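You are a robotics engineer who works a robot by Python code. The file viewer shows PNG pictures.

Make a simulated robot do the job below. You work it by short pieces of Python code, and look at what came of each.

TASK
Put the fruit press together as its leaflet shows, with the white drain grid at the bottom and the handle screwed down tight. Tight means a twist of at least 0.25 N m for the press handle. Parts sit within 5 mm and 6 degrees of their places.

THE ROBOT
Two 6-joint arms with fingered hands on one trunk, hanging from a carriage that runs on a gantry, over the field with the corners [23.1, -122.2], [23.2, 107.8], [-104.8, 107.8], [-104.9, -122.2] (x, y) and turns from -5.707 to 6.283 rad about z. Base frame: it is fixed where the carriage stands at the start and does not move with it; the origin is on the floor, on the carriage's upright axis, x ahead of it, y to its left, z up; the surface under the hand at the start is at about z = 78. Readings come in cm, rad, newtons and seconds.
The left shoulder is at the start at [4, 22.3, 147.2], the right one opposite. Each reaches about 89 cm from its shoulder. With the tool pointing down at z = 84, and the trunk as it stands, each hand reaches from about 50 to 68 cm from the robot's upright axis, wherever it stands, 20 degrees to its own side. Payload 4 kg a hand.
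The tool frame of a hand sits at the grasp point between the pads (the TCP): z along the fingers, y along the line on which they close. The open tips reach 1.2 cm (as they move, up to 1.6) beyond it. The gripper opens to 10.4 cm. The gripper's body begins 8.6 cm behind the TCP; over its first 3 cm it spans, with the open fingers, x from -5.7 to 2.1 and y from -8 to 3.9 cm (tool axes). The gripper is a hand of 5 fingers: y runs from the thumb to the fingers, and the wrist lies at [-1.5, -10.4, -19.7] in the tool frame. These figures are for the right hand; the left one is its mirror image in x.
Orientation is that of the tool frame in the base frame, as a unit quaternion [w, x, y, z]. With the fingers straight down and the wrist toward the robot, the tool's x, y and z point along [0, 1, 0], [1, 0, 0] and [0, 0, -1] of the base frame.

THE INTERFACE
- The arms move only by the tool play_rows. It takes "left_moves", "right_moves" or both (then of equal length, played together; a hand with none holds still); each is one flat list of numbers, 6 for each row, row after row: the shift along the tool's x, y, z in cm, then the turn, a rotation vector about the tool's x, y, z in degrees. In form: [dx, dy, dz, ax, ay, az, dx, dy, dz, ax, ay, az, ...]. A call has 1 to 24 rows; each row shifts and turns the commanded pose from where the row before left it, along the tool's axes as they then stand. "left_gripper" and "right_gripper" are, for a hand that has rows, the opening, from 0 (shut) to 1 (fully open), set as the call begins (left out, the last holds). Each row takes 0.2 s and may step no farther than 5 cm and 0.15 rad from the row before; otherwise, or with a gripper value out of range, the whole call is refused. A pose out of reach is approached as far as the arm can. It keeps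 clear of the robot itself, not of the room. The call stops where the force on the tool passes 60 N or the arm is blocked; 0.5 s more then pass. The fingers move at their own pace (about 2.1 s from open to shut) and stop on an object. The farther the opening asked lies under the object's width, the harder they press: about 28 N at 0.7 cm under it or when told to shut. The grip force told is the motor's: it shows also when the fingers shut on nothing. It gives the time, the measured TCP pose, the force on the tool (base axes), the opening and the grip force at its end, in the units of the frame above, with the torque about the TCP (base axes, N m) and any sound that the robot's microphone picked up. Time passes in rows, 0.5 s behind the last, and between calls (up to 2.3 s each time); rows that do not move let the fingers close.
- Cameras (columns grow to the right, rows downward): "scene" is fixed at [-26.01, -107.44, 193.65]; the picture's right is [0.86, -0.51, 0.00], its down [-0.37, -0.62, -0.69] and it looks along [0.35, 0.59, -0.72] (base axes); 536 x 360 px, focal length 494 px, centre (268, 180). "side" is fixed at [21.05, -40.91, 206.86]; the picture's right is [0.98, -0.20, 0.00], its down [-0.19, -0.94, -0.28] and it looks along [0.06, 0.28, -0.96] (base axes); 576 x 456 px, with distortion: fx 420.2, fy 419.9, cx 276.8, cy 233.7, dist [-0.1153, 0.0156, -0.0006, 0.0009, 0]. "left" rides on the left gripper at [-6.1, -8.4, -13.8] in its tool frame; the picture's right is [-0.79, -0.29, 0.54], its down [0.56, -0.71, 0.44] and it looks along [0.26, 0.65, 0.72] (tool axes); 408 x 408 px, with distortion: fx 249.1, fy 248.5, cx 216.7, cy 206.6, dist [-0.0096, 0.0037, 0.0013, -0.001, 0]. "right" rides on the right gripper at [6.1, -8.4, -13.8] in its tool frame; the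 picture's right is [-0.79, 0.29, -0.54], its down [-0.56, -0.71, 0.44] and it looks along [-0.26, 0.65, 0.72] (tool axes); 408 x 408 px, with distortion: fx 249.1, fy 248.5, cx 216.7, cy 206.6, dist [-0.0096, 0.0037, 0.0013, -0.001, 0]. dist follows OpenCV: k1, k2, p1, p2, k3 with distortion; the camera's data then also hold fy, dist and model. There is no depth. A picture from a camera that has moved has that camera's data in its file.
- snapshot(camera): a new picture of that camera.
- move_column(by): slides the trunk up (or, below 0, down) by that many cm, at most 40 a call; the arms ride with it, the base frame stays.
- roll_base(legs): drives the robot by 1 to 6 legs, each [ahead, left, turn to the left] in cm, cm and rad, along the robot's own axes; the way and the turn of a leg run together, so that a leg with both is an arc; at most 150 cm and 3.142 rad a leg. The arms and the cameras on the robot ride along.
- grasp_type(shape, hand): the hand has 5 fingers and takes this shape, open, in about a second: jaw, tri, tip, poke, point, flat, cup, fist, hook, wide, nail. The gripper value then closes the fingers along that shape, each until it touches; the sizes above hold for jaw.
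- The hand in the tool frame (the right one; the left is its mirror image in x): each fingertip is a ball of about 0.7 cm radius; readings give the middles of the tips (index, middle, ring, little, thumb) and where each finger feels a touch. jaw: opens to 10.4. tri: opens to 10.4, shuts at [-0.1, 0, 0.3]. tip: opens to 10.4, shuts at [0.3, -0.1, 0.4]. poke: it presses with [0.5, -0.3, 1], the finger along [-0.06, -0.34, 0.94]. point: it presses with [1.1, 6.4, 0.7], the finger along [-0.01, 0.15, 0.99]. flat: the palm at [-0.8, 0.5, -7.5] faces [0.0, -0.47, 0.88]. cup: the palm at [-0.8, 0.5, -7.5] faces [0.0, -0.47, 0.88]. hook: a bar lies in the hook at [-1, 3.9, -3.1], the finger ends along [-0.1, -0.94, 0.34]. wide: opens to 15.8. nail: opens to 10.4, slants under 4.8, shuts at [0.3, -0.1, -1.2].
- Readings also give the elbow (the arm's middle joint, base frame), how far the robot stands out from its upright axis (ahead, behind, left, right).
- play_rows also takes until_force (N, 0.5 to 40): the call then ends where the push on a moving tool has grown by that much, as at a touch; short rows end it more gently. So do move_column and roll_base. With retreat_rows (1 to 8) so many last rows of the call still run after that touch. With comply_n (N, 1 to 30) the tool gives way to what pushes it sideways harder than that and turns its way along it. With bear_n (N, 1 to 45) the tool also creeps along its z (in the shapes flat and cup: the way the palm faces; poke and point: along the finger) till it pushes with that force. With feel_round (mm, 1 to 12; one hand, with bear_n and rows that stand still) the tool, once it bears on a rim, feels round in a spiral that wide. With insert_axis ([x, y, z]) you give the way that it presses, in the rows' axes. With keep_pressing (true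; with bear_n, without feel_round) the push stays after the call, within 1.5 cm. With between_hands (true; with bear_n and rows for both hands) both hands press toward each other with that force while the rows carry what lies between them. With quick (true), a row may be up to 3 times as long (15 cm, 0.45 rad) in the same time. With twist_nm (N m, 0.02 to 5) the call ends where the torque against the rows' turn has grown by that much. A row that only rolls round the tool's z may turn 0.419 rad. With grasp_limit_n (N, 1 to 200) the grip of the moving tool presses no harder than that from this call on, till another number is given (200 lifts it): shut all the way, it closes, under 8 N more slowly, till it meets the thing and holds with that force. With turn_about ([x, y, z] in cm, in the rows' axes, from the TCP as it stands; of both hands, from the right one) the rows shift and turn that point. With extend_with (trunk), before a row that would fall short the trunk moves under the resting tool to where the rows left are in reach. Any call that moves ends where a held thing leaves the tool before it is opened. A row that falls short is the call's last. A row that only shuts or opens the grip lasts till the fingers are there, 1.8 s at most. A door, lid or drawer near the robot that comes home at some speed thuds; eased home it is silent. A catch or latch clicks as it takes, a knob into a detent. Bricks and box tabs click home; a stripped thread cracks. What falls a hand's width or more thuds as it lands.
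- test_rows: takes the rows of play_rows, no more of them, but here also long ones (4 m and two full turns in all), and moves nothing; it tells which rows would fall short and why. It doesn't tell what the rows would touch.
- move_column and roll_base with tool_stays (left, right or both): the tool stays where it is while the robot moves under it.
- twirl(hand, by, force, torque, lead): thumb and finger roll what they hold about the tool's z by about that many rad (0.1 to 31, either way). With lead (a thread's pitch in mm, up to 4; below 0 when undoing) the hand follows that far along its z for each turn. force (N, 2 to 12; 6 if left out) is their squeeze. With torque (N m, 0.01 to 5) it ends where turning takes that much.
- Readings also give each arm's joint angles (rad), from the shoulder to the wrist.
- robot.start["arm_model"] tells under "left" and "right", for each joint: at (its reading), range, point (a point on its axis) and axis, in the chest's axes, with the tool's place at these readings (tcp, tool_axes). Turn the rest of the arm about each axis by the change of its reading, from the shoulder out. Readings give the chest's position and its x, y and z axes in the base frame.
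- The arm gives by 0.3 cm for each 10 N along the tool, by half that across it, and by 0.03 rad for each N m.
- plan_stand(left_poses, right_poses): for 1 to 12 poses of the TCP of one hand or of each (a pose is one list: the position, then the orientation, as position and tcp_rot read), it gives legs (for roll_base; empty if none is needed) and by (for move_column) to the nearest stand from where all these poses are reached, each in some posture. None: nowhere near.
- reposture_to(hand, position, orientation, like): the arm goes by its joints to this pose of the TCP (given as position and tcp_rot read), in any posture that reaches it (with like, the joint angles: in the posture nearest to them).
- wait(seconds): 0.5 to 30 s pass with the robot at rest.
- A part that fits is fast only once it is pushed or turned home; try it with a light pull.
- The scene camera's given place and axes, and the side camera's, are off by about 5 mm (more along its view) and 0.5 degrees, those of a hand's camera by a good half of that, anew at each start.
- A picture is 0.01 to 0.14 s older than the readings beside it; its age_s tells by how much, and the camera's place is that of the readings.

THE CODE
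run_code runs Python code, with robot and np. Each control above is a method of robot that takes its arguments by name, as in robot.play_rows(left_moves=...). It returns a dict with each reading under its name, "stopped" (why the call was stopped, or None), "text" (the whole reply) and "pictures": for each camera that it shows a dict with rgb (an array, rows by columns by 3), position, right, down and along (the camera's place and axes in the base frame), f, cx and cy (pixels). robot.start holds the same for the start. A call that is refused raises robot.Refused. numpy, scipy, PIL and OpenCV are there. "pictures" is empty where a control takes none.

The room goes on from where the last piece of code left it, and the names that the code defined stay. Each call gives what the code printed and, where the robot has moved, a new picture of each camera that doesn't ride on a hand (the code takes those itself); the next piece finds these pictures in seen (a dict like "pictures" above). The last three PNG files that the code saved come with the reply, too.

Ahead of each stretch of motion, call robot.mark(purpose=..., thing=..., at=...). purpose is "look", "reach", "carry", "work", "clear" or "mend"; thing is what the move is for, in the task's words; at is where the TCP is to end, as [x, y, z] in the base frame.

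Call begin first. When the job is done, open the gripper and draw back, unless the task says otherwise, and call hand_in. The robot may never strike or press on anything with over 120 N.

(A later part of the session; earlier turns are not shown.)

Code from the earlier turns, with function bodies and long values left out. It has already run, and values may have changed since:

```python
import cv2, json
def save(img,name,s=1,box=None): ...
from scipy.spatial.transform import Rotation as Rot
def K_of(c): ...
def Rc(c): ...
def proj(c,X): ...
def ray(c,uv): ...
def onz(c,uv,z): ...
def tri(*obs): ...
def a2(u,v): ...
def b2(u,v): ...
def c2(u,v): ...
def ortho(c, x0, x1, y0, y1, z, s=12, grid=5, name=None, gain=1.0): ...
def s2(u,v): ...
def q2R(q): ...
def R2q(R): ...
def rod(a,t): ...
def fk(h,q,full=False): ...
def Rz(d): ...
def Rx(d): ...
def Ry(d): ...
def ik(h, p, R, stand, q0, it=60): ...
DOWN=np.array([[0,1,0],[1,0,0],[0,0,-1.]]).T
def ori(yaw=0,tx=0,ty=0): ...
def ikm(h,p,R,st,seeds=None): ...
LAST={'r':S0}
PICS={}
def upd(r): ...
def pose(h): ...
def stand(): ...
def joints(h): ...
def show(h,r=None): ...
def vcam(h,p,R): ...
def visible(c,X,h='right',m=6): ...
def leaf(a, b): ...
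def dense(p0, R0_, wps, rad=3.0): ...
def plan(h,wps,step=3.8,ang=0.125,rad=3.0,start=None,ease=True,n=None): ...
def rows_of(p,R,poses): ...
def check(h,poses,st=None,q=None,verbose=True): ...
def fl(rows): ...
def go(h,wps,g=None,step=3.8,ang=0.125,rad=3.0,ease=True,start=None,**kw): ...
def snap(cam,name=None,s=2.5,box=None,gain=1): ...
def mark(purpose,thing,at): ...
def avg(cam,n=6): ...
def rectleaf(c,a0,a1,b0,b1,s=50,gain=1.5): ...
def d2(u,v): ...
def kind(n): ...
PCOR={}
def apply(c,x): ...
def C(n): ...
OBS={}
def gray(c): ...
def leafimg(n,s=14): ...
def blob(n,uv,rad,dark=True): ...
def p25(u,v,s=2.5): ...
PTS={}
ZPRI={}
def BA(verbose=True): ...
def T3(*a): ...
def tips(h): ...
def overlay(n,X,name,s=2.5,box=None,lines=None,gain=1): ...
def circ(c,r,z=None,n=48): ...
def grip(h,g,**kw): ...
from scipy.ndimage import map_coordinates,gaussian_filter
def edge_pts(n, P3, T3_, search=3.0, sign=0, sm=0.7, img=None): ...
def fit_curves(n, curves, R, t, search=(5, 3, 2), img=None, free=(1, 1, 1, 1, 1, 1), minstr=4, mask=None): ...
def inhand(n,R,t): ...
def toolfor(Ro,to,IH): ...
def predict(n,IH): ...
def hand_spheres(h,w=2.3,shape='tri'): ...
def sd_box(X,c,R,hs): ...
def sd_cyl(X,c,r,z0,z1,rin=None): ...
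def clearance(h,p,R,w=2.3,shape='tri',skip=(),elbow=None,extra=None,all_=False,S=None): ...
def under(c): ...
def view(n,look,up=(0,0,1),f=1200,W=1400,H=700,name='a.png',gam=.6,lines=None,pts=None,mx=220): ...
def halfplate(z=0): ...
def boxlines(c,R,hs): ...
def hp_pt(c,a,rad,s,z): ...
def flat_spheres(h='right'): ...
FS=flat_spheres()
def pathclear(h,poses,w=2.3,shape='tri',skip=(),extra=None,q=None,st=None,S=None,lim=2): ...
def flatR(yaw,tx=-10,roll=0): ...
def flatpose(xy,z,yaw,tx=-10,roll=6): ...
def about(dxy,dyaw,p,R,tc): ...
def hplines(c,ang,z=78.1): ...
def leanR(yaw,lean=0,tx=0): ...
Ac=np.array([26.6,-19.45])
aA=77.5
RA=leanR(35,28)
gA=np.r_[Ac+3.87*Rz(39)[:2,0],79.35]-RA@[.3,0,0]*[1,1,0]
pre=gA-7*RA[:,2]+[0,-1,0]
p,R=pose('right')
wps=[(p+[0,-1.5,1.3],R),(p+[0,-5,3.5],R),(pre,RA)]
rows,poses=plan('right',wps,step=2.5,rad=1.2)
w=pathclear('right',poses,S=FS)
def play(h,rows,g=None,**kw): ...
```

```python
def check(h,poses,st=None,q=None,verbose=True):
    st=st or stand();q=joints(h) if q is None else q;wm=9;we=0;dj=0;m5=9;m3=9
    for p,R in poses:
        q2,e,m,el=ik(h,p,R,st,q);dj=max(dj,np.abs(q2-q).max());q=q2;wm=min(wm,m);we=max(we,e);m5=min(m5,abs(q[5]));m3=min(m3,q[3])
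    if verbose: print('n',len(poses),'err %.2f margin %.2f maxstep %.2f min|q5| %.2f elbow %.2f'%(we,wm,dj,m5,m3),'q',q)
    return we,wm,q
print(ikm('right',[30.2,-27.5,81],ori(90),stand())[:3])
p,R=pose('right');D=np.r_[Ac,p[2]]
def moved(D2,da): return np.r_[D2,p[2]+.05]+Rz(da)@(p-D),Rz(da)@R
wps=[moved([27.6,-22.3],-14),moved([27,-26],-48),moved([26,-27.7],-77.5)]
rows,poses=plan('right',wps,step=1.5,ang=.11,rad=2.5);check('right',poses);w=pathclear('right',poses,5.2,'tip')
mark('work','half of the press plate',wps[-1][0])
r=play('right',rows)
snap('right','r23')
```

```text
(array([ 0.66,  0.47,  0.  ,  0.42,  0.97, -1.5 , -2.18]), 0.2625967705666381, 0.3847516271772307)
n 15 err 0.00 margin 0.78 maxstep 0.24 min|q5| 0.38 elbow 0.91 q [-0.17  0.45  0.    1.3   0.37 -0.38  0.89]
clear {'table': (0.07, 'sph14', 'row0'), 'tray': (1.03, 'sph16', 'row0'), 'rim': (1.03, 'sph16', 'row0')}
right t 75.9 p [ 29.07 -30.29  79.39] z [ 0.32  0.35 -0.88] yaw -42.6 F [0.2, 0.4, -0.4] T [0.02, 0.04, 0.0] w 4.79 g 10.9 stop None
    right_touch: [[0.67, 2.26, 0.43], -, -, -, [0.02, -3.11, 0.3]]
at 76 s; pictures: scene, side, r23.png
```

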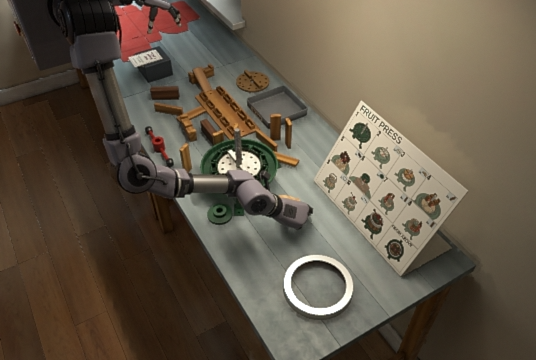

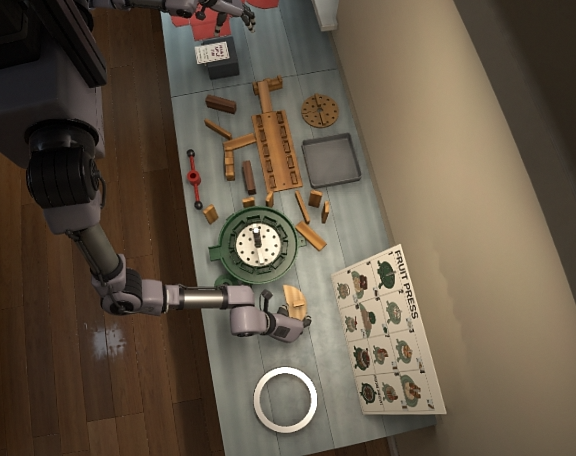

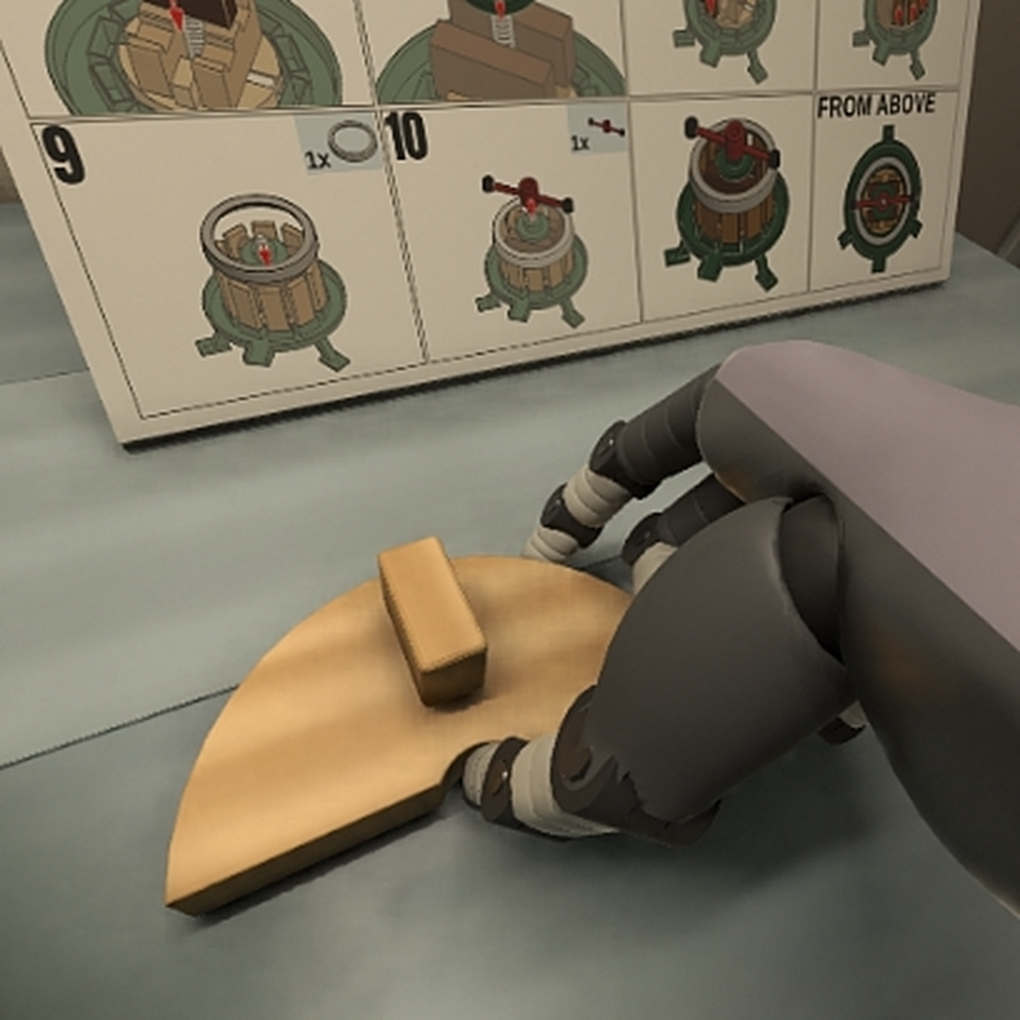

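```python
c=C('r23')
print('top',onz(c,[p25(167,904),p25(441,783),p25(497,740),p25(205,733),p25(290,633),p25(380,577),p25(500,558),p25(620,588)],79.7))
print('bottom',onz(c,[p25(195,915),p25(440,808)],78.1))
print('knob base',onz(c,[p25(425,706),p25(483,691)],79.7))
for z in(81.3,81.5): print('knob top',onz(c,[p25(421,669),p25(486,647),p25(437,536),p25(378,554)],z))
for st in[(-14,17.3,141,0),(-14,17.3,137,0),(-14,12,141,0),(-14,12,138,0),(-16,12,138,0)]:
    print(st,*[np.round(np.r_[x[0],x[1],x[2]],2) for x in(ikm('right',[30.2,-27.7,81],ori(90),st),ikm('right',[25.9,-8.2,88],ori(90),st),ikm('right',[27,-14,92],ori(90),st))])
```

```text
top [[ 26.59 -21.08  79.7 ]
 [ 26.6  -26.65  79.7 ]
 [ 27.   -28.18  79.7 ]
 [ 29.8  -22.15  79.7 ]
 [ 31.67 -24.39  79.7 ]
 [ 32.52 -26.98  79.7 ]
 [ 31.9  -30.35  79.7 ]
 [ 29.65 -33.15  79.7 ]]
bottom [[ 26.62 -21.11  78.1 ]
 [ 26.54 -26.56  78.1 ]]
knob base [[ 28.46 -26.91  79.7 ]
 [ 28.27 -28.34  79.7 ]]
knob top [[ 28.64 -26.95  81.3 ]
 [ 28.59 -28.5   81.3 ]
 [ 32.12 -28.55  81.3 ]
 [ 32.1  -26.97  81.3 ]]
knob top [[ 28.54 -26.92  81.5 ]
 [ 28.49 -28.45  81.5 ]
 [ 31.97 -28.5   81.5 ]
 [ 31.95 -26.94  81.5 ]]
(-14, 17.3, 141, 0) [ 0.67  0.47  0.    0.41  0.96 -1.5  -2.18  0.21  0.38] [ 0.11  0.43  0.    1.33 -2.07  1.54  1.42  0.    0.47] [ 0.15  0.57  0.    1.3  -1.94  1.6   1.41  0.    0.41]
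(-14, 17.3, 137, 0) [ 0.46  0.53  0.    0.87  1.08 -1.64 -1.93  0.    0.37] [ 0.11  0.47  0.    1.44 -2.03  1.6   1.52  0.01  0.41] [ 0.16  0.61  0.    1.41 -1.89  1.65  1.51  0.01  0.36]
(-14, 12, 141, 0) [ 0.42  0.42  0.    0.88  1.01 -1.56 -1.92  0.    0.45] [ 0.1   0.32  0.    1.4  -2.18  1.55  1.49  0.01  0.45] [ 0.14  0.47  0.    1.4  -2.04  1.61  1.5   0.01  0.4 ]
(-14, 12, 138, 0) [ 0.41  0.55  0.    0.62 -2.03  1.51  0.95  0.    0.5 ] [ 0.08  0.12  0.    1.82  0.79 -1.82 -1.34  0.    0.19] [ 0.15  0.49  0.    1.47 -2.01  1.65  1.58  0.    0.35]
(-16, 12, 138, 0) [ 0.52  0.53  0.    0.47 -2.08  1.49  0.9   0.    0.44] [ 0.14  0.11  0.    1.75  0.78 -1.81 -1.36  0.    0.19] [ 0.19  0.31  0.    1.78  1.   -1.84 -1.28  0.    0.17]
at 76 s; pictures: none, as the robot has not moved
```

```python
def halfplate(z=0):
    a=np.radians(np.linspace(6.1,173.9,40));arc=np.c_[6.6*np.cos(a),6.6*np.sin(a),np.full(40,z)]
    b=np.radians(np.linspace(143,37,8));return np.vstack([arc,np.c_[1.17*np.cos(b),1.17*np.sin(b),np.full(8,z)],arc[:1]])
def hplines(c,ang,z=78.1):
    R=Rz(ang-90);t=np.r_[c[:2],z]
    return [halfplate(0)@R.T+t,halfplate(1.6)@R.T+t]+boxlines(t+R@[0,4.3,1.6+.9],R,[.78,1.75,.9])
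r=grip('right',0.66)
mark('reach','half of the press plate',[30.1,-27.7,80.95])
p,R=pose('right')
r=go('right',[(p+[0,0,3.5],R),([29.5,-23.5,88],ori(15))],rad=2)
r=upd(robot.roll_base(legs=[[0,-5.5,0]]));print(stand())
r=upd(robot.grasp_type(shape='tri',hand='right'))
r=go('right',[([30.1,-27.7,85.5],ori(80)),([30.1,-27.7,83],ori(89.7))],g=.33,rad=1.5)
snap('right','r24');overlay('r24',tips('right'),'a.png',lines=hplines([25.9,-27.65],-.3),gain=1.3)
```

```text
right t 77.3 p [ 29.06 -30.28  79.39] z [ 0.32  0.35 -0.88] yaw -42.6 F [-0.3, 0.1, -0.6] T [0.0, -0.01, 0.0] w 6.97 g 0.0 stop None
[[0.95, 4.24, 0.41], [-1.07, -0.39, -4.81], [-2.48, -0.69, -5.6], [-4.17, -0.95, -6.35], [-0.03, -4.28, 0.32]]
n 12 err 0.00 margin 0.78 maxstep 0.14 min|q5| 0.42 elbow 1.38 q [-0.16  0.54  0.    1.74  0.66 -0.92 -0.22]
right t 80.2 p [ 29.64 -23.44  87.97] z [ 0. -0. -1.] yaw 15.0 F [-0.1, 0.8, -0.2] T [0.0, -0.01, 0.01] w 6.96 g 0.0 stop None
(-13.95, 11.98, 141.27, 0.005729577932209639)
n 13 err 0.00 margin 0.41 maxstep 0.15 min|q5| 0.93 elbow 1.01 q [ 0.37  0.45  0.    1.01  1.04 -1.59 -1.84]
right t 85.5 p [ 30.06 -27.8   83.11] z [-0. -0. -1.] yaw 89.8 F [-0.3, -0.4, 0.4] T [-0.01, 0.0, -0.02] w 3.49 g 0.0 stop None
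at 85 s; pictures: scene, side, r24.png, a.png
```

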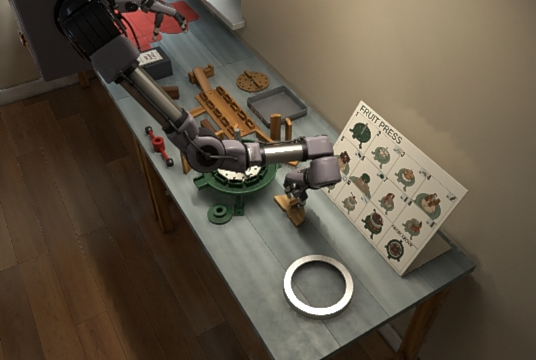

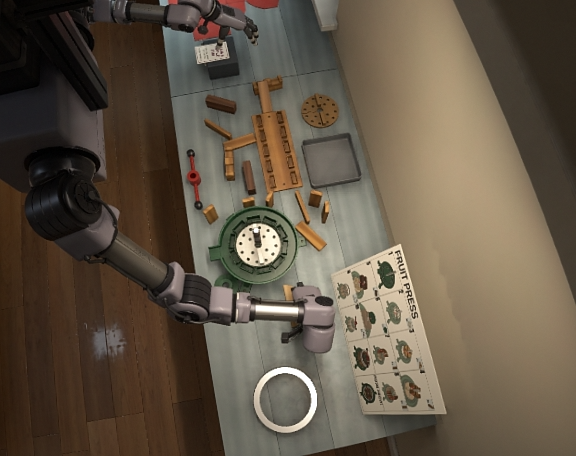

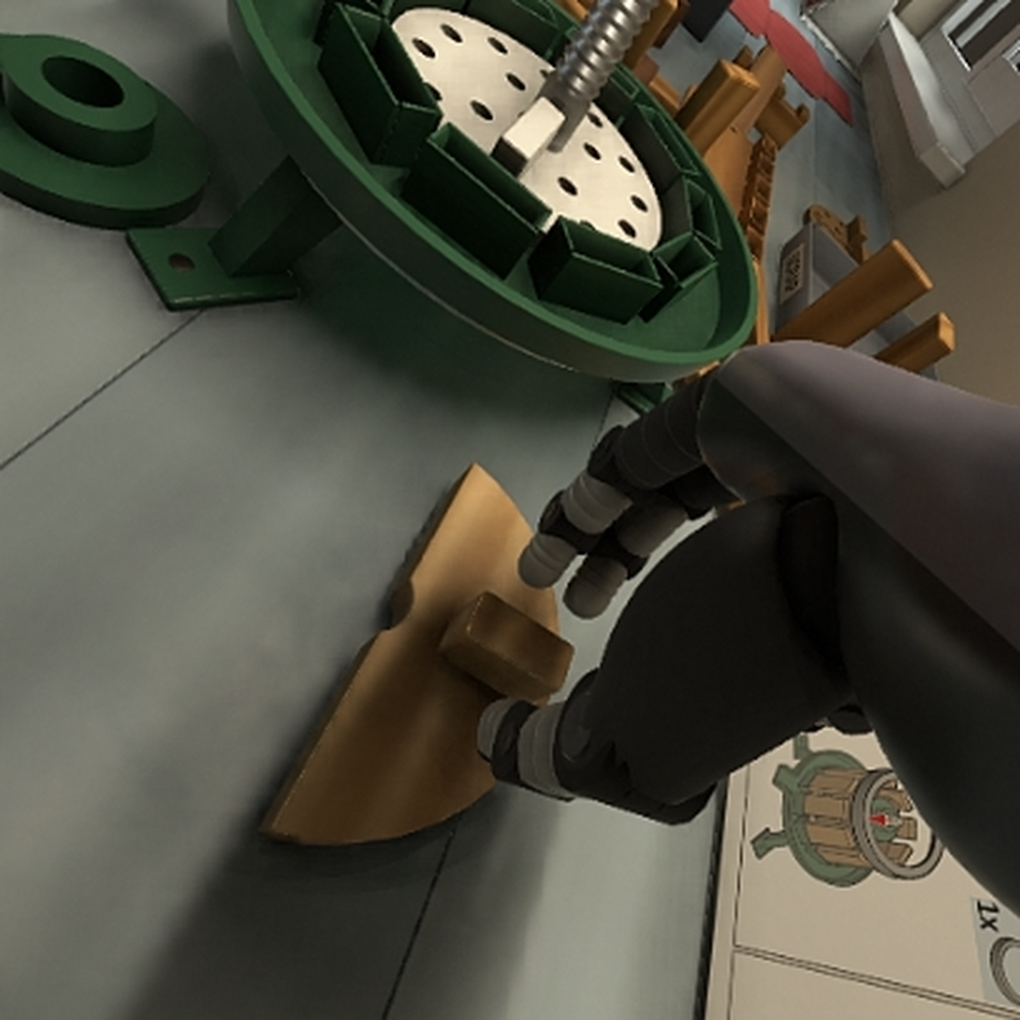

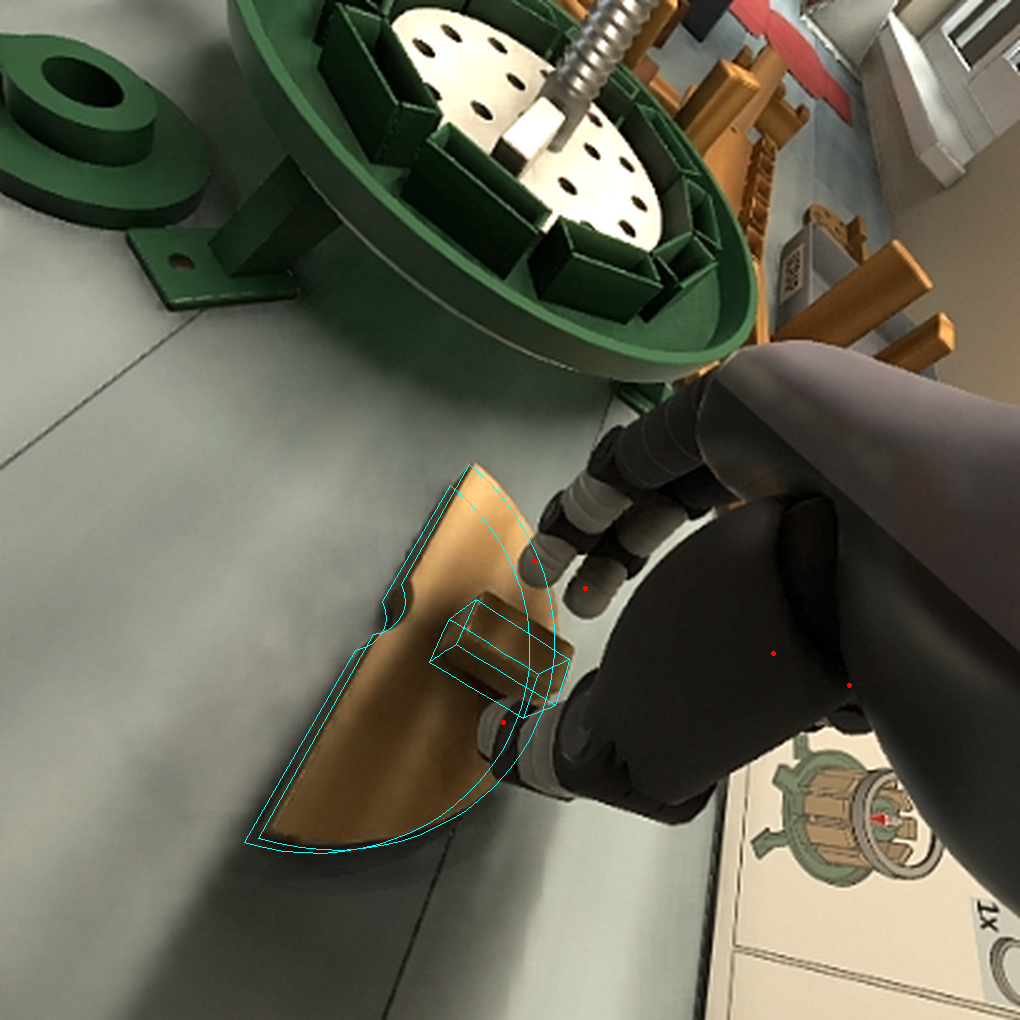

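```python
def seg(a,b,n=10): return np.linspace(np.array(a,float),np.array(b,float),n)
def HPC(top=1.6):
    a=np.radians(np.linspace(-82,82,50));arc=np.c_[6.6*np.cos(a),6.6*np.sin(a),np.full(50,top)];b=np.radians(np.linspace(-48,48,8))
    k=top+1.8
    return [(arc,0),(seg([.7,1.3,top],[.7,6.2,top],14),0),(seg([.7,-1.3,top],[.7,-6.2,top],14),0),(np.c_[1.17*np.cos(b),1.17*np.sin(b),np.full(8,top)],0),
            (seg([2.8,.76,k],[5.8,.76,k],8),0),(seg([2.8,-.76,k],[5.8,-.76,k],8),0),(seg([2.55,-.6,k],[2.55,.6,k],5),0),(seg([6.05,-.6,k],[6.05,.6,k],5),0)]
def handmask(n,h='right',pad=0.15):
    c=C(n);T=np.array(PICS[n]['tips']);w=max(T[0,1]-T[4,1]-1.5,0);S=hand_spheres(h,w,LAST['r'][h+'_shape'] if LAST['r'][h+'_shape'] in('tri','tip','jaw') else 'tri')[:-4]
    X=PICS[n]['tp']+S[:,:3]@PICS[n]['tR'].T;uv=proj(c,X);d=(X-c['position'])@c['along'];M=np.zeros((408,408),np.uint8)
    for (u,v),z,rr in zip(uv,d,S[:,3]):
        if z>2 and abs(u)<2000 and abs(v)<2000: cv2.circle(M,(int(u),int(v)),int(249*(rr+pad)/z),1,-1)
    return M
def red(n): a=np.asarray(PICS[n]['rgb'],np.float32);return 200*np.log((a[...,0]+12)/(a[...,2]+12))+60*np.log(a.mean(2)+12)
def report(R,t,k,e): print('rot',np.degrees(Rot.from_matrix(R).as_rotvec()),'t',t,k,round(e,2))
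R,t,k,e=fit_curves('r24',HPC(),Rz(-.3),np.array([26.0,-27.55,78.1]),free=(0,0,1,1,1,0),mask=handmask('r24'),minstr=1.5);report(R,t,k,e)
g=t+R@[4.2,0,0];g[2]=80.95
r=go('right',[(g,R@ori(90))],step=.7,until_force=3)
r=grip('right',0,grasp_limit_n=20)
mark('carry','half of the press plate',[25.9,-8.2,88])
if r['right_width']>.8:
    p,Rt=pose('right');r=go('right',[(p+[0,0,3],Rt),(p+[-.5,1,9],Rt)],step=2.5,rad=1)
    IH=inhand('r24',R,t);IH=(Rt.T@R,Rt.T@(t-p));snap('right','r25')
    R,t,k,e=fit_curves('r25',HPC(),*predict('r25',IH),mask=handmask('r25'),minstr=1.5);report(R,t,k,e);print(IH[1],inhand('r25',R,t)[1])
    overlay('r25',None,'a.png',lines=[q@R.T+t for q,_ in HPC()],gain=1.3)
```

```text
rot [ 0.    0.   -0.49] t [ 26.04 -27.4   78.1 ] 70 0.16
n 5 err 0.00 margin 0.42 maxstep 0.04 min|q5| 1.55 elbow 0.88 q [ 0.42  0.42  0.    0.88  1.01 -1.55 -1.91]
right t 87.3 p [ 30.35 -27.48  81.  ] z [ 0.  0. -1.] yaw 89.8 F [-0.4, 0.7, 1.2] T [-0.01, -0.01, -0.02] w 3.52 g 0.1 stop stopped in row 5 (right hand): the force on the tool changed by as much as was asked; the commanded pose now lies on the row's line, as far along as the tool got
    right_touch: [[1.21, 2.47, 1.22], -, -, -, -]
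right t 88.0 p [ 30.43 -27.43  81.07] z [-0. -0. -1.] yaw 89.8 F [-0.4, -0.2, 0.2] T [0.0, -0.01, 0.0] w 2.29 g 0.0 stop None
[[0.63, 1.67, 0.36], [-0.96, 1.96, 0.36], [-2.64, -0.79, -5.56], [-4.15, -0.88, -6.22], [0.03, -1.97, 0.31]]
n 6 err 0.00 margin 0.30 maxstep 0.12 min|q5| 1.58 elbow 0.95 q [ 0.26  0.52  0.    1.38  1.15 -1.7  -1.59]
right t 89.7 p [ 29.74 -26.35  90.03] z [-0. -0. -1.] yaw 89.8 F [-0.2, -0.6, -0.2] T [-0.01, -0.04, -0.02] w 0.0 g 20.3 stop None
rot [10.66 -4.52 -0.45] t [ 25.91 -25.69  85.61] 41 0.38
[4.39 0.01 2.97] [3.83 0.65 4.42]
at 90 s; pictures: scene, side, r25.png, a.png
```

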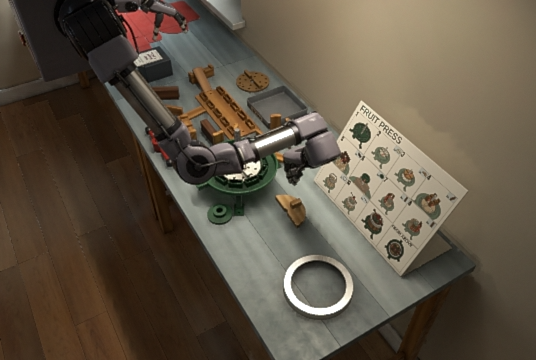

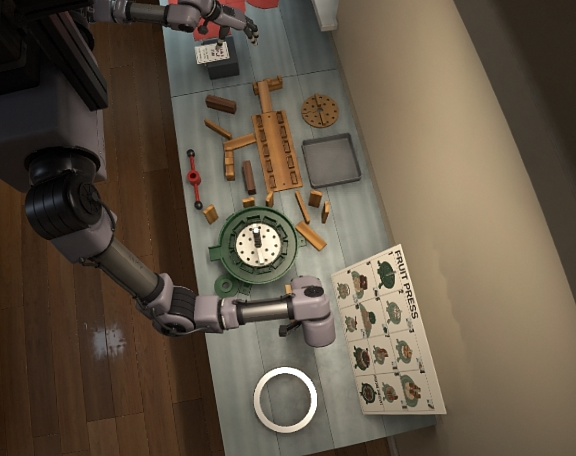

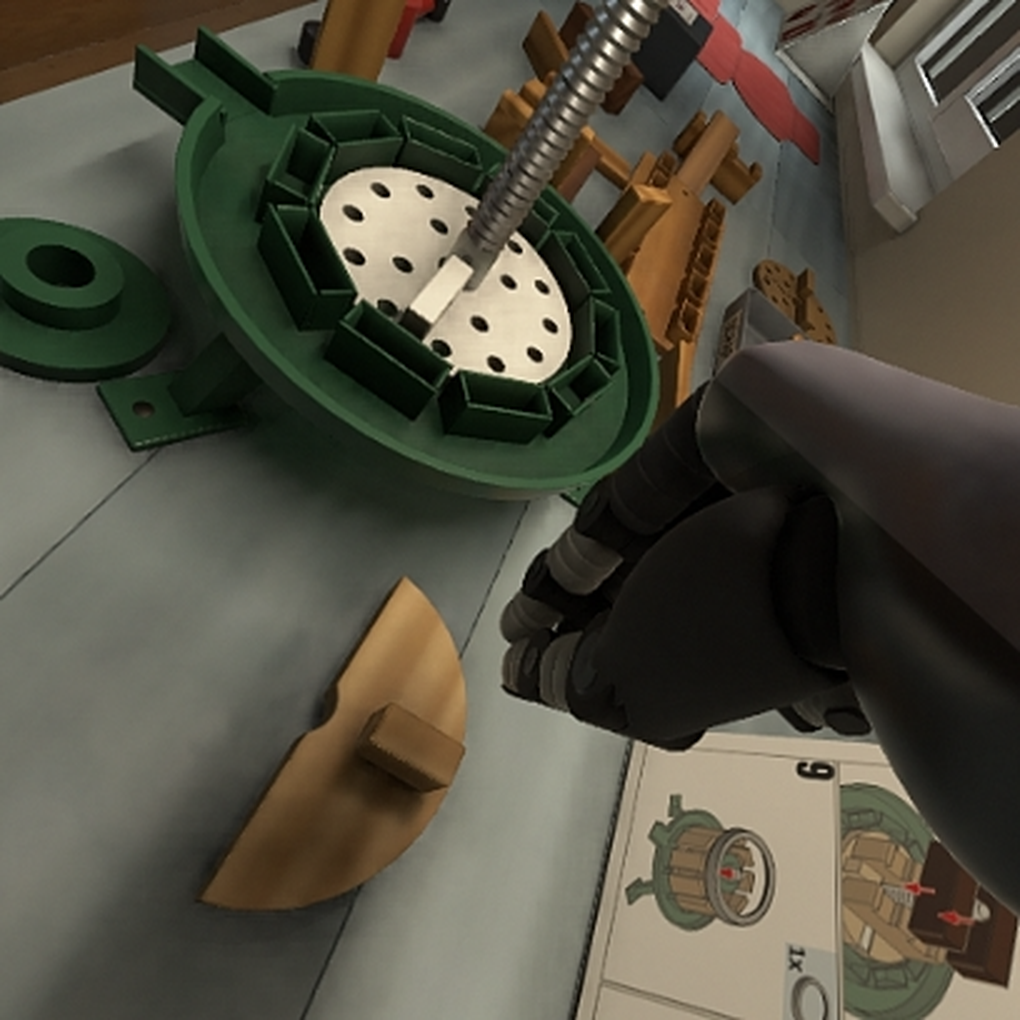

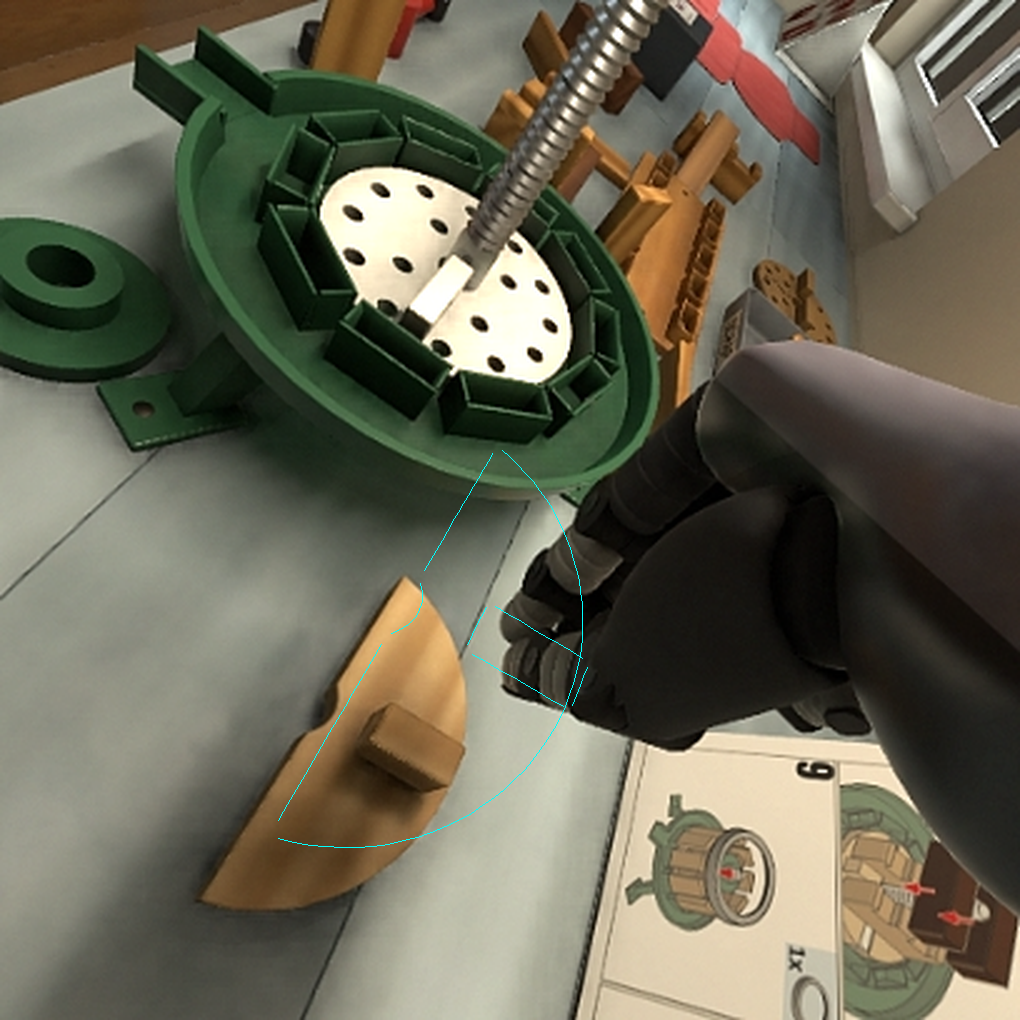

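```python
TZ=78.15
def grip(h,g,n=1,need=None,**kw):
    r=play(h,np.zeros((n,6)),g,**kw)
    for i in range(3):
        if need is None or r[h+'_gripper_force']>=need: break
        r=play(h,np.zeros((2,6)))
    return r
R,t,k,e=fit_curves('r25',HPC(),Rz(-.5),np.array([26.0,-27.5,78.17]),free=(0,0,1,1,1,0),mask=handmask('r25'),minstr=1.5);report(R,t,k,e)
g=t+R@[4.2,0,0];g[2]=81.17
mark('mend','half of the press plate',g)
r=go('right',[(g+[0,0,3],R@ori(90)),(g,R@ori(90))],g=.32,step=2,rad=1)
r=grip('right',0,n=3,need=14,grasp_limit_n=20)
assert 0.8<r['right_width']<1.8
mark('carry','half of the press plate',[25.9,-8.2,88])
p,Rt=pose('right');IH=(Rt.T@R,Rt.T@(t-p));r=go('right',[(p+[0,0,3],Rt),(p+[-.5,1,9.5],Rt)],step=2.5,rad=1)
snap('right','r26')
R,t,k,e=fit_curves('r26',HPC(),*predict('r26',IH),mask=handmask('r26'),minstr=1.5);report(R,t,k,e);print(IH[1],inhand('r26',R,t)[1])
overlay('r26',None,'a.png',lines=[q@R.T+t for q,_ in HPC()],gain=1.3)
```

```text
rot [ 0.    0.   -2.61] t [ 26.22 -27.27  78.17] 110 0.29
n 7 err 0.00 margin 0.32 maxstep 0.09 min|q5| 1.53 elbow 0.91 q [ 0.4   0.42  0.    0.91  1.03 -1.53 -1.87]
right t 91.5 p [ 30.45 -27.48  81.24] z [-0.  0. -1.] yaw 87.2 F [-0.2, 0.4, -0.2] T [0.0, 0.01, 0.0] w 3.29 g 0.0 stop None
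right t 93.4 p [ 30.42 -27.5   81.24] z [-0.  0. -1.] yaw 87.2 F [-0.1, 0.6, 0.9] T [-0.03, 0.0, 0.0] w 1.01 g 20.1 stop None
    right_touch: [[0.76, 0.83, 0.35], [-1.0, 0.73, 0.34], -, -, [-0.13, -0.8, 0.32]]
n 6 err 0.00 margin 0.32 maxstep 0.12 min|q5| 1.56 elbow 0.98 q [ 0.25  0.54  0.    1.41  1.18 -1.68 -1.53]
right t 95.1 p [ 29.9  -26.49  90.73] z [-0.  0. -1.] yaw 87.3 F [0.0, -0.3, -1.0] T [0.02, -0.01, 0.01] w 1.01 g 20.2 stop None
    right_touch: [[0.74, 0.74, 0.25], [-1.0, 0.81, 0.45], -, -, [-0.09, -0.85, 0.26]]
rot [-0.89  2.79 -4.19] t [ 25.73 -26.23  87.87] 66 0.1
[4.19 0.02 3.09] [4.17 0.06 2.87]
at 95 s; pictures: scene, side, r26.png, a.png
```

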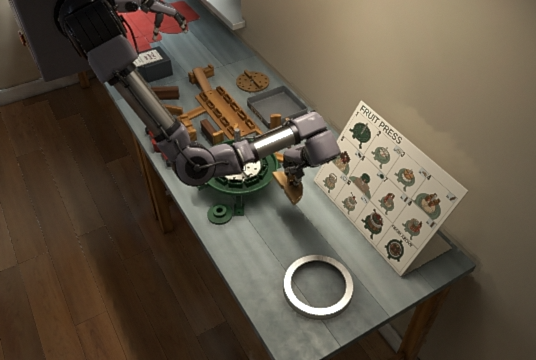

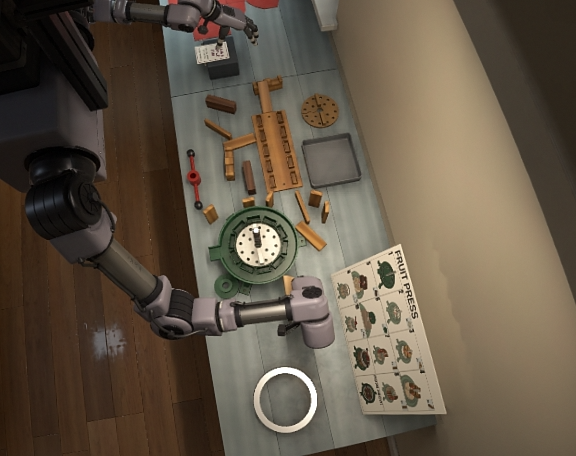

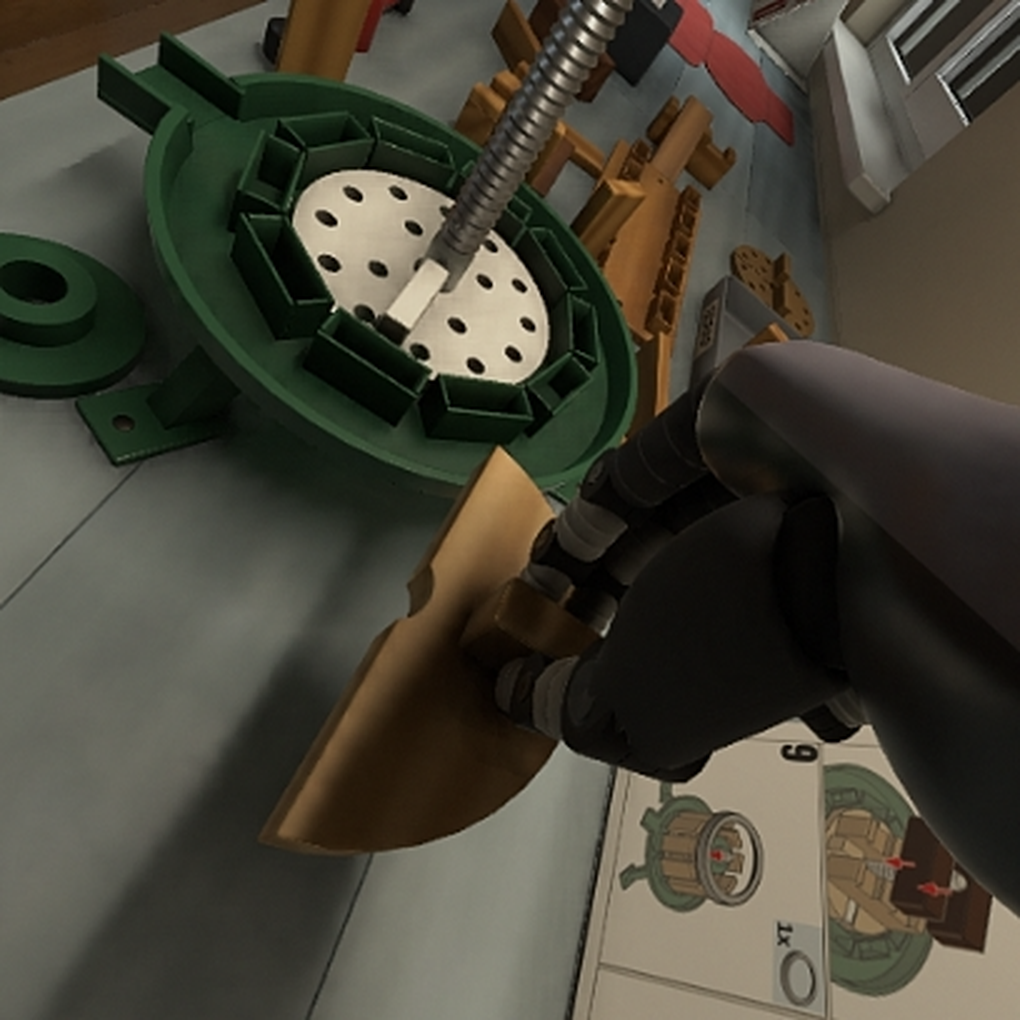

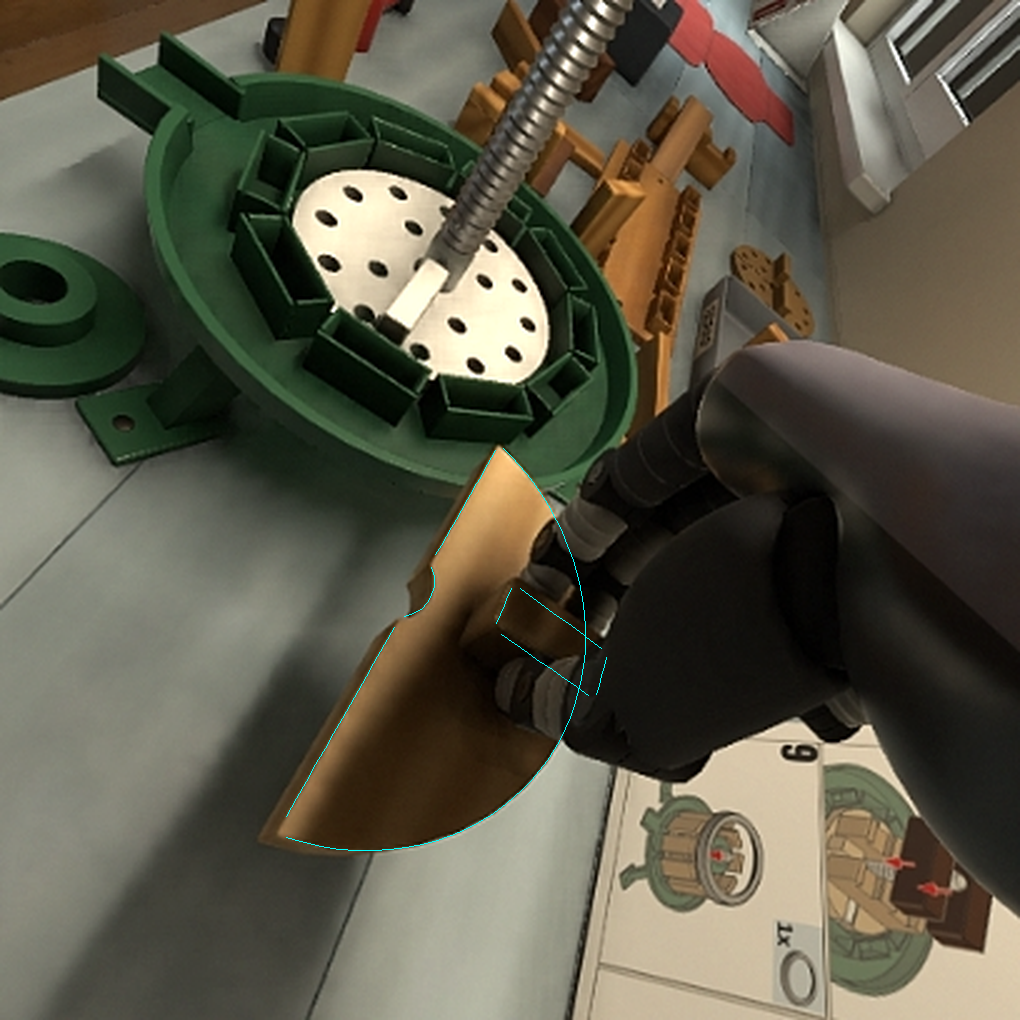

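```python
gall=[(3.0*np.cos(a),3.0*np.sin(a)) for a in np.radians([45,135,225,315])]+[(5.3*np.cos(a),5.3*np.sin(a)) for a in np.radians(np.arange(15,360,30))]
def hole_obs(n,X,rad=.47,sr=(3,1.5)):
    c=C(n);u=proj(c,X)[0]
    if not((u>8).all() and (u<400).all()): return None
    g=gray(c);ring=lambda r_: map_coordinates(g,proj(c,circ(X,r_,n=24))[:-1,::-1].T,order=1)
    try: R,t,k,e=fit_curves(n,[(circ([0,0,0],rad,n=24),0)],np.eye(3),np.array(X,float),search=sr,free=(0,0,0,1,1,0),minstr=6)
    except Exception: return None
    X=t;o=ring(rad+.22);i=ring(rad-.22)
    if k<20 or e>.22 or o.min()<.72*np.median(o) or (o-i).min()<15 or np.median(o)<70: return None
    return proj(c,t)[0]
for n in['r9','r10','r13','r14','r15','r17','r21','r22','r24','r25','r26']:
    cnt=0
    for i,(x,y) in enumerate(gall):
        X=np.array([21.64,-8.3,85.16])+Rz(.34)@[x,y,0];u=hole_obs(n,X)
        if u is not None: OBS.setdefault('pg%d'%i,{})[n]=u;cnt+=1
    print(n,cnt,end='; ')
for n in['r4','r5']:
    for i,(x,y) in enumerate(gall):
        u=hole_obs(n,np.array([14.88,-32.4,79.1])+Rz(-1.75)@[x,y,0])
        if u is not None: OBS.setdefault('tg%d'%i,{})[n]=u
for k in[k for k in OBS if len(OBS[k])<2]: OBS.pop(k)
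OBS['sptop']['r10']=p25(336,238);OBS['sptop']['r8']=p25(702,135)
OBS['foot'].update({'r10':blob('r10',p25(284,907),7),'r17':p25(59,615),'r18':p25(98,195),'r19':p25(35,155),'r24':p25(181,262),'r25':p25(144,408),'r26':p25(122,422)})
for k in OBS:
    if k.startswith('tg'): ZPRI[k]=(79.12,.12)
BA()
for k in PTS:
    if k[:2] in('pg','tg','sp','fo'): print(k,PTS[k],len(OBS[k]),end=' | ')
print({n:np.round(np.r_[np.degrees(v[:3]),v[3:]],2) for n,v in PCOR.items()})
```

```text
r9 5; r10 9; r13 4; r14 2; r15 1; r17 7; r21 8; r22 7; r24 10; r25 11; r26 12; side [ 0.16 -0.04  0.02] [-0.25  0.07 -0.16] sd [0.13 0.15 0.09] [0.32 0.28 0.17]
scene [-0.06  0.1  -0.25] [ 0.16  0.27 -0.67] sd [0.13 0.14 0.09] [0.35 0.34 0.2 ]
left [-0.02 -0.1  -0.03] [ 0.    0.25 -0.16] sd [0.19 0.23 0.18] [0.18 0.19 0.23]
right [0.04 0.02 0.12] [-0.18  0.05 -0.07] sd [0.07 0.08 0.06] [0.04 0.05 0.07]
{'L0': 0.11, 'R0': 0.05, 'SC': 0.09, 'SD': 0.2, 'l1': 0.13, 'r1': 0.11, 'r10': 0.21, 'r13': 0.07, 'r14': 0.06, 'r15': 0.45, 'r17': 0.08, 'r18': 0.03, 'r19': 0.08, 'r2': 0.04, 'r21': 0.09, 'r22': 0.09, 'r24': 0.11, 'r25': 0.16, 'r26': 0.1, 'r3': 0.05, 'r4': 0.05, 'r5': 0.02, 'r8': 0.08, 'r9': 0.06}
bad []
sptop [21.57 -8.25 99.8 ] 5 | foot [ 14.8  -20.14  78.69] 10 | pg0 [23.7  -6.19 85.12] 7 | pg1 [19.45 -6.22 85.11] 6 | pg2 [ 19.48 -10.47  85.11] 6 | pg5 [25.32 -4.54 85.12] 7 | pg8 [17.81 -4.6  85.12] 6 | pg3 [ 23.72 -10.45  85.11] 6 | pg9 [16.45 -6.99 85.12] 5 | pg10 [16.47 -9.74 85.11] 4 | pg11 [ 17.86 -12.12  85.11] 3 | pg14 [ 25.37 -12.09  85.11] 6 | pg15 [26.73 -9.67 85.11] 9 | pg4 [26.7  -6.94 85.13] 8 | pg13 [ 22.97 -13.15  84.76] 2 | tg0 [ 17.   -30.34  79.12] 2 | tg2 [ 12.63 -34.45  79.11] 2 | tg3 [ 16.87 -34.58  79.12] 2 | tg4 [ 19.97 -31.18  79.13] 2 | tg5 [ 18.67 -28.77  79.13] 2 | tg11 [ 10.95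 -36.03  79.11] 2 | tg15 [ 19.89 -33.92  79.11] 2 | {'L0': array([ 0.03,  0.01, -0.01, -0.  ,  0.01,  0.  ]), 'R0': array([-0.01,  0.06, -0.03, -0.03,  0.  ,  0.  ]), 'l1': array([-0.03, -0.02,  0.01,  0.  , -0.01, -0.  ]), 'r1': array([ 0.01, -0.04,  0.04,  0.01,  0.02, -0.  ]), 'r2': array([-0.02,  0.06, -0.01, -0.02, -0.01, -0.02]), 'r3': array([-0.01, -0.06, -0.  ,  0.04, -0.01,  0.02]), 'r4': array([ 0.04, -0.02,  0.01,  0.01,  0.03,  0.  ]), 'r10': array([ 0.02,  0.04, -0.03,  0.01,  0.01,  0.01]), 'r13': array([ 0.06, -0.06,  0.  ,  0.05,  0.05,  0.06]), 'r14': array([ 0.03,  0.02,  0.02, -0.03,  0.03,  0.01]), 'r15': array([-0.05,  0.  , -0.02,  0.01, -0.08, -0.02]), 'r17': array([-0.  ,  0.03,  0.  , -0.03, -0.  ,  0.  ]), 'r18': array([-0.  , -0.01, -0.01,  0.01, -0.  ,  0.  ]), 'r19': array([-0.03,  0.03, -0.01, -0.02, -0.03, -0.03]), 'r21': array([ 0.03,  0.01,  0.03,  0.  ,  0.05, -0.  ]), 'r22': array([-0.03, -0.  , -0.03, -0.01, -0.06, -0.  ]), 'r24': array([-0.08, -0.02, -0.02,  0.01, -0.04, -0.05]), 'r25': array([ 0.08, -0.03,  0.01,  0.02,  0.06, -0.  ]), 'r26': array([-0.04, -0.01,  0.02, -0.  , -0.02,  0.01]), 'r5': array([-0.01,  0.  , -0.  , -0.  , -0.01, -0.  ]), 'r8': array([ 0.  ,  0.02,  0.01, -0.04,  0.  ,  0.01]), 'r9': array([ 0.01, -0.02,  0.01,  0.02,  0.  ,  0.01])}
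at 95 s; pictures: none, as the robot has not moved
```

```python
PC=np.array([21.59,-8.27]);GZ=85.11
R,t,k,e=fit_curves('r26',HPC(),R,t,mask=handmask('r26'),minstr=1.5);report(R,t,k,e);IH=inhand('r26',R,t)
wps=[toolfor(np.eye(3),[24.2,-14,88.3],IH),toolfor(np.eye(3),[23.0,-8.3,87.9],IH),toolfor(np.eye(3),[21.85,-8.3,87.0],IH)]
rows,poses=plan('right',wps,step=2.6,rad=1.2);check('right',poses);w=pathclear('right',poses,1.2)
r=play('right',rows)
snap('right','r27')
R,t,k,e=fit_curves('r27',HPC(),*predict('r27',IH),mask=handmask('r27'),minstr=1.5);report(R,t,k,e);print(IH[1],inhand('r27',R,t)[1])
overlay('r27',None,'a.png',lines=[q@R.T+t for q,_ in HPC()],gain=1.3)
```

```text
rot [-0.9   2.66 -4.07] t [ 25.7  -26.25  87.9 ] 67 0.1
n 10 err 0.01 margin 0.24 maxstep 0.07 min|q5| 1.68 elbow 1.45 q [ 0.06  0.13  0.    1.8   0.81 -1.76 -1.41]
clear {'spindle': (0.99, 'sph21', 'row9')}
right t 97.5 p [25.99 -8.21 90.03] z [ 0.04  0.02 -1.  ] yaw 91.2 F [0.8, 0.3, -0.3] T [-0.02, -0.05, -0.02] w 1.04 g 19.5 stop None
    right_touch: [[0.66, 0.75, 0.28], [-1.0, 0.75, 0.41], -, -, [-0.12, -0.85, 0.28]]
rot [-0.09 -5.42  0.56] t [21.85 -8.14 86.91] 62 0.29
[4.2  0.03 2.85] [4.27 0.1  2.95]
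at 97 s; pictures: scene, side, r27.png, a.png
```

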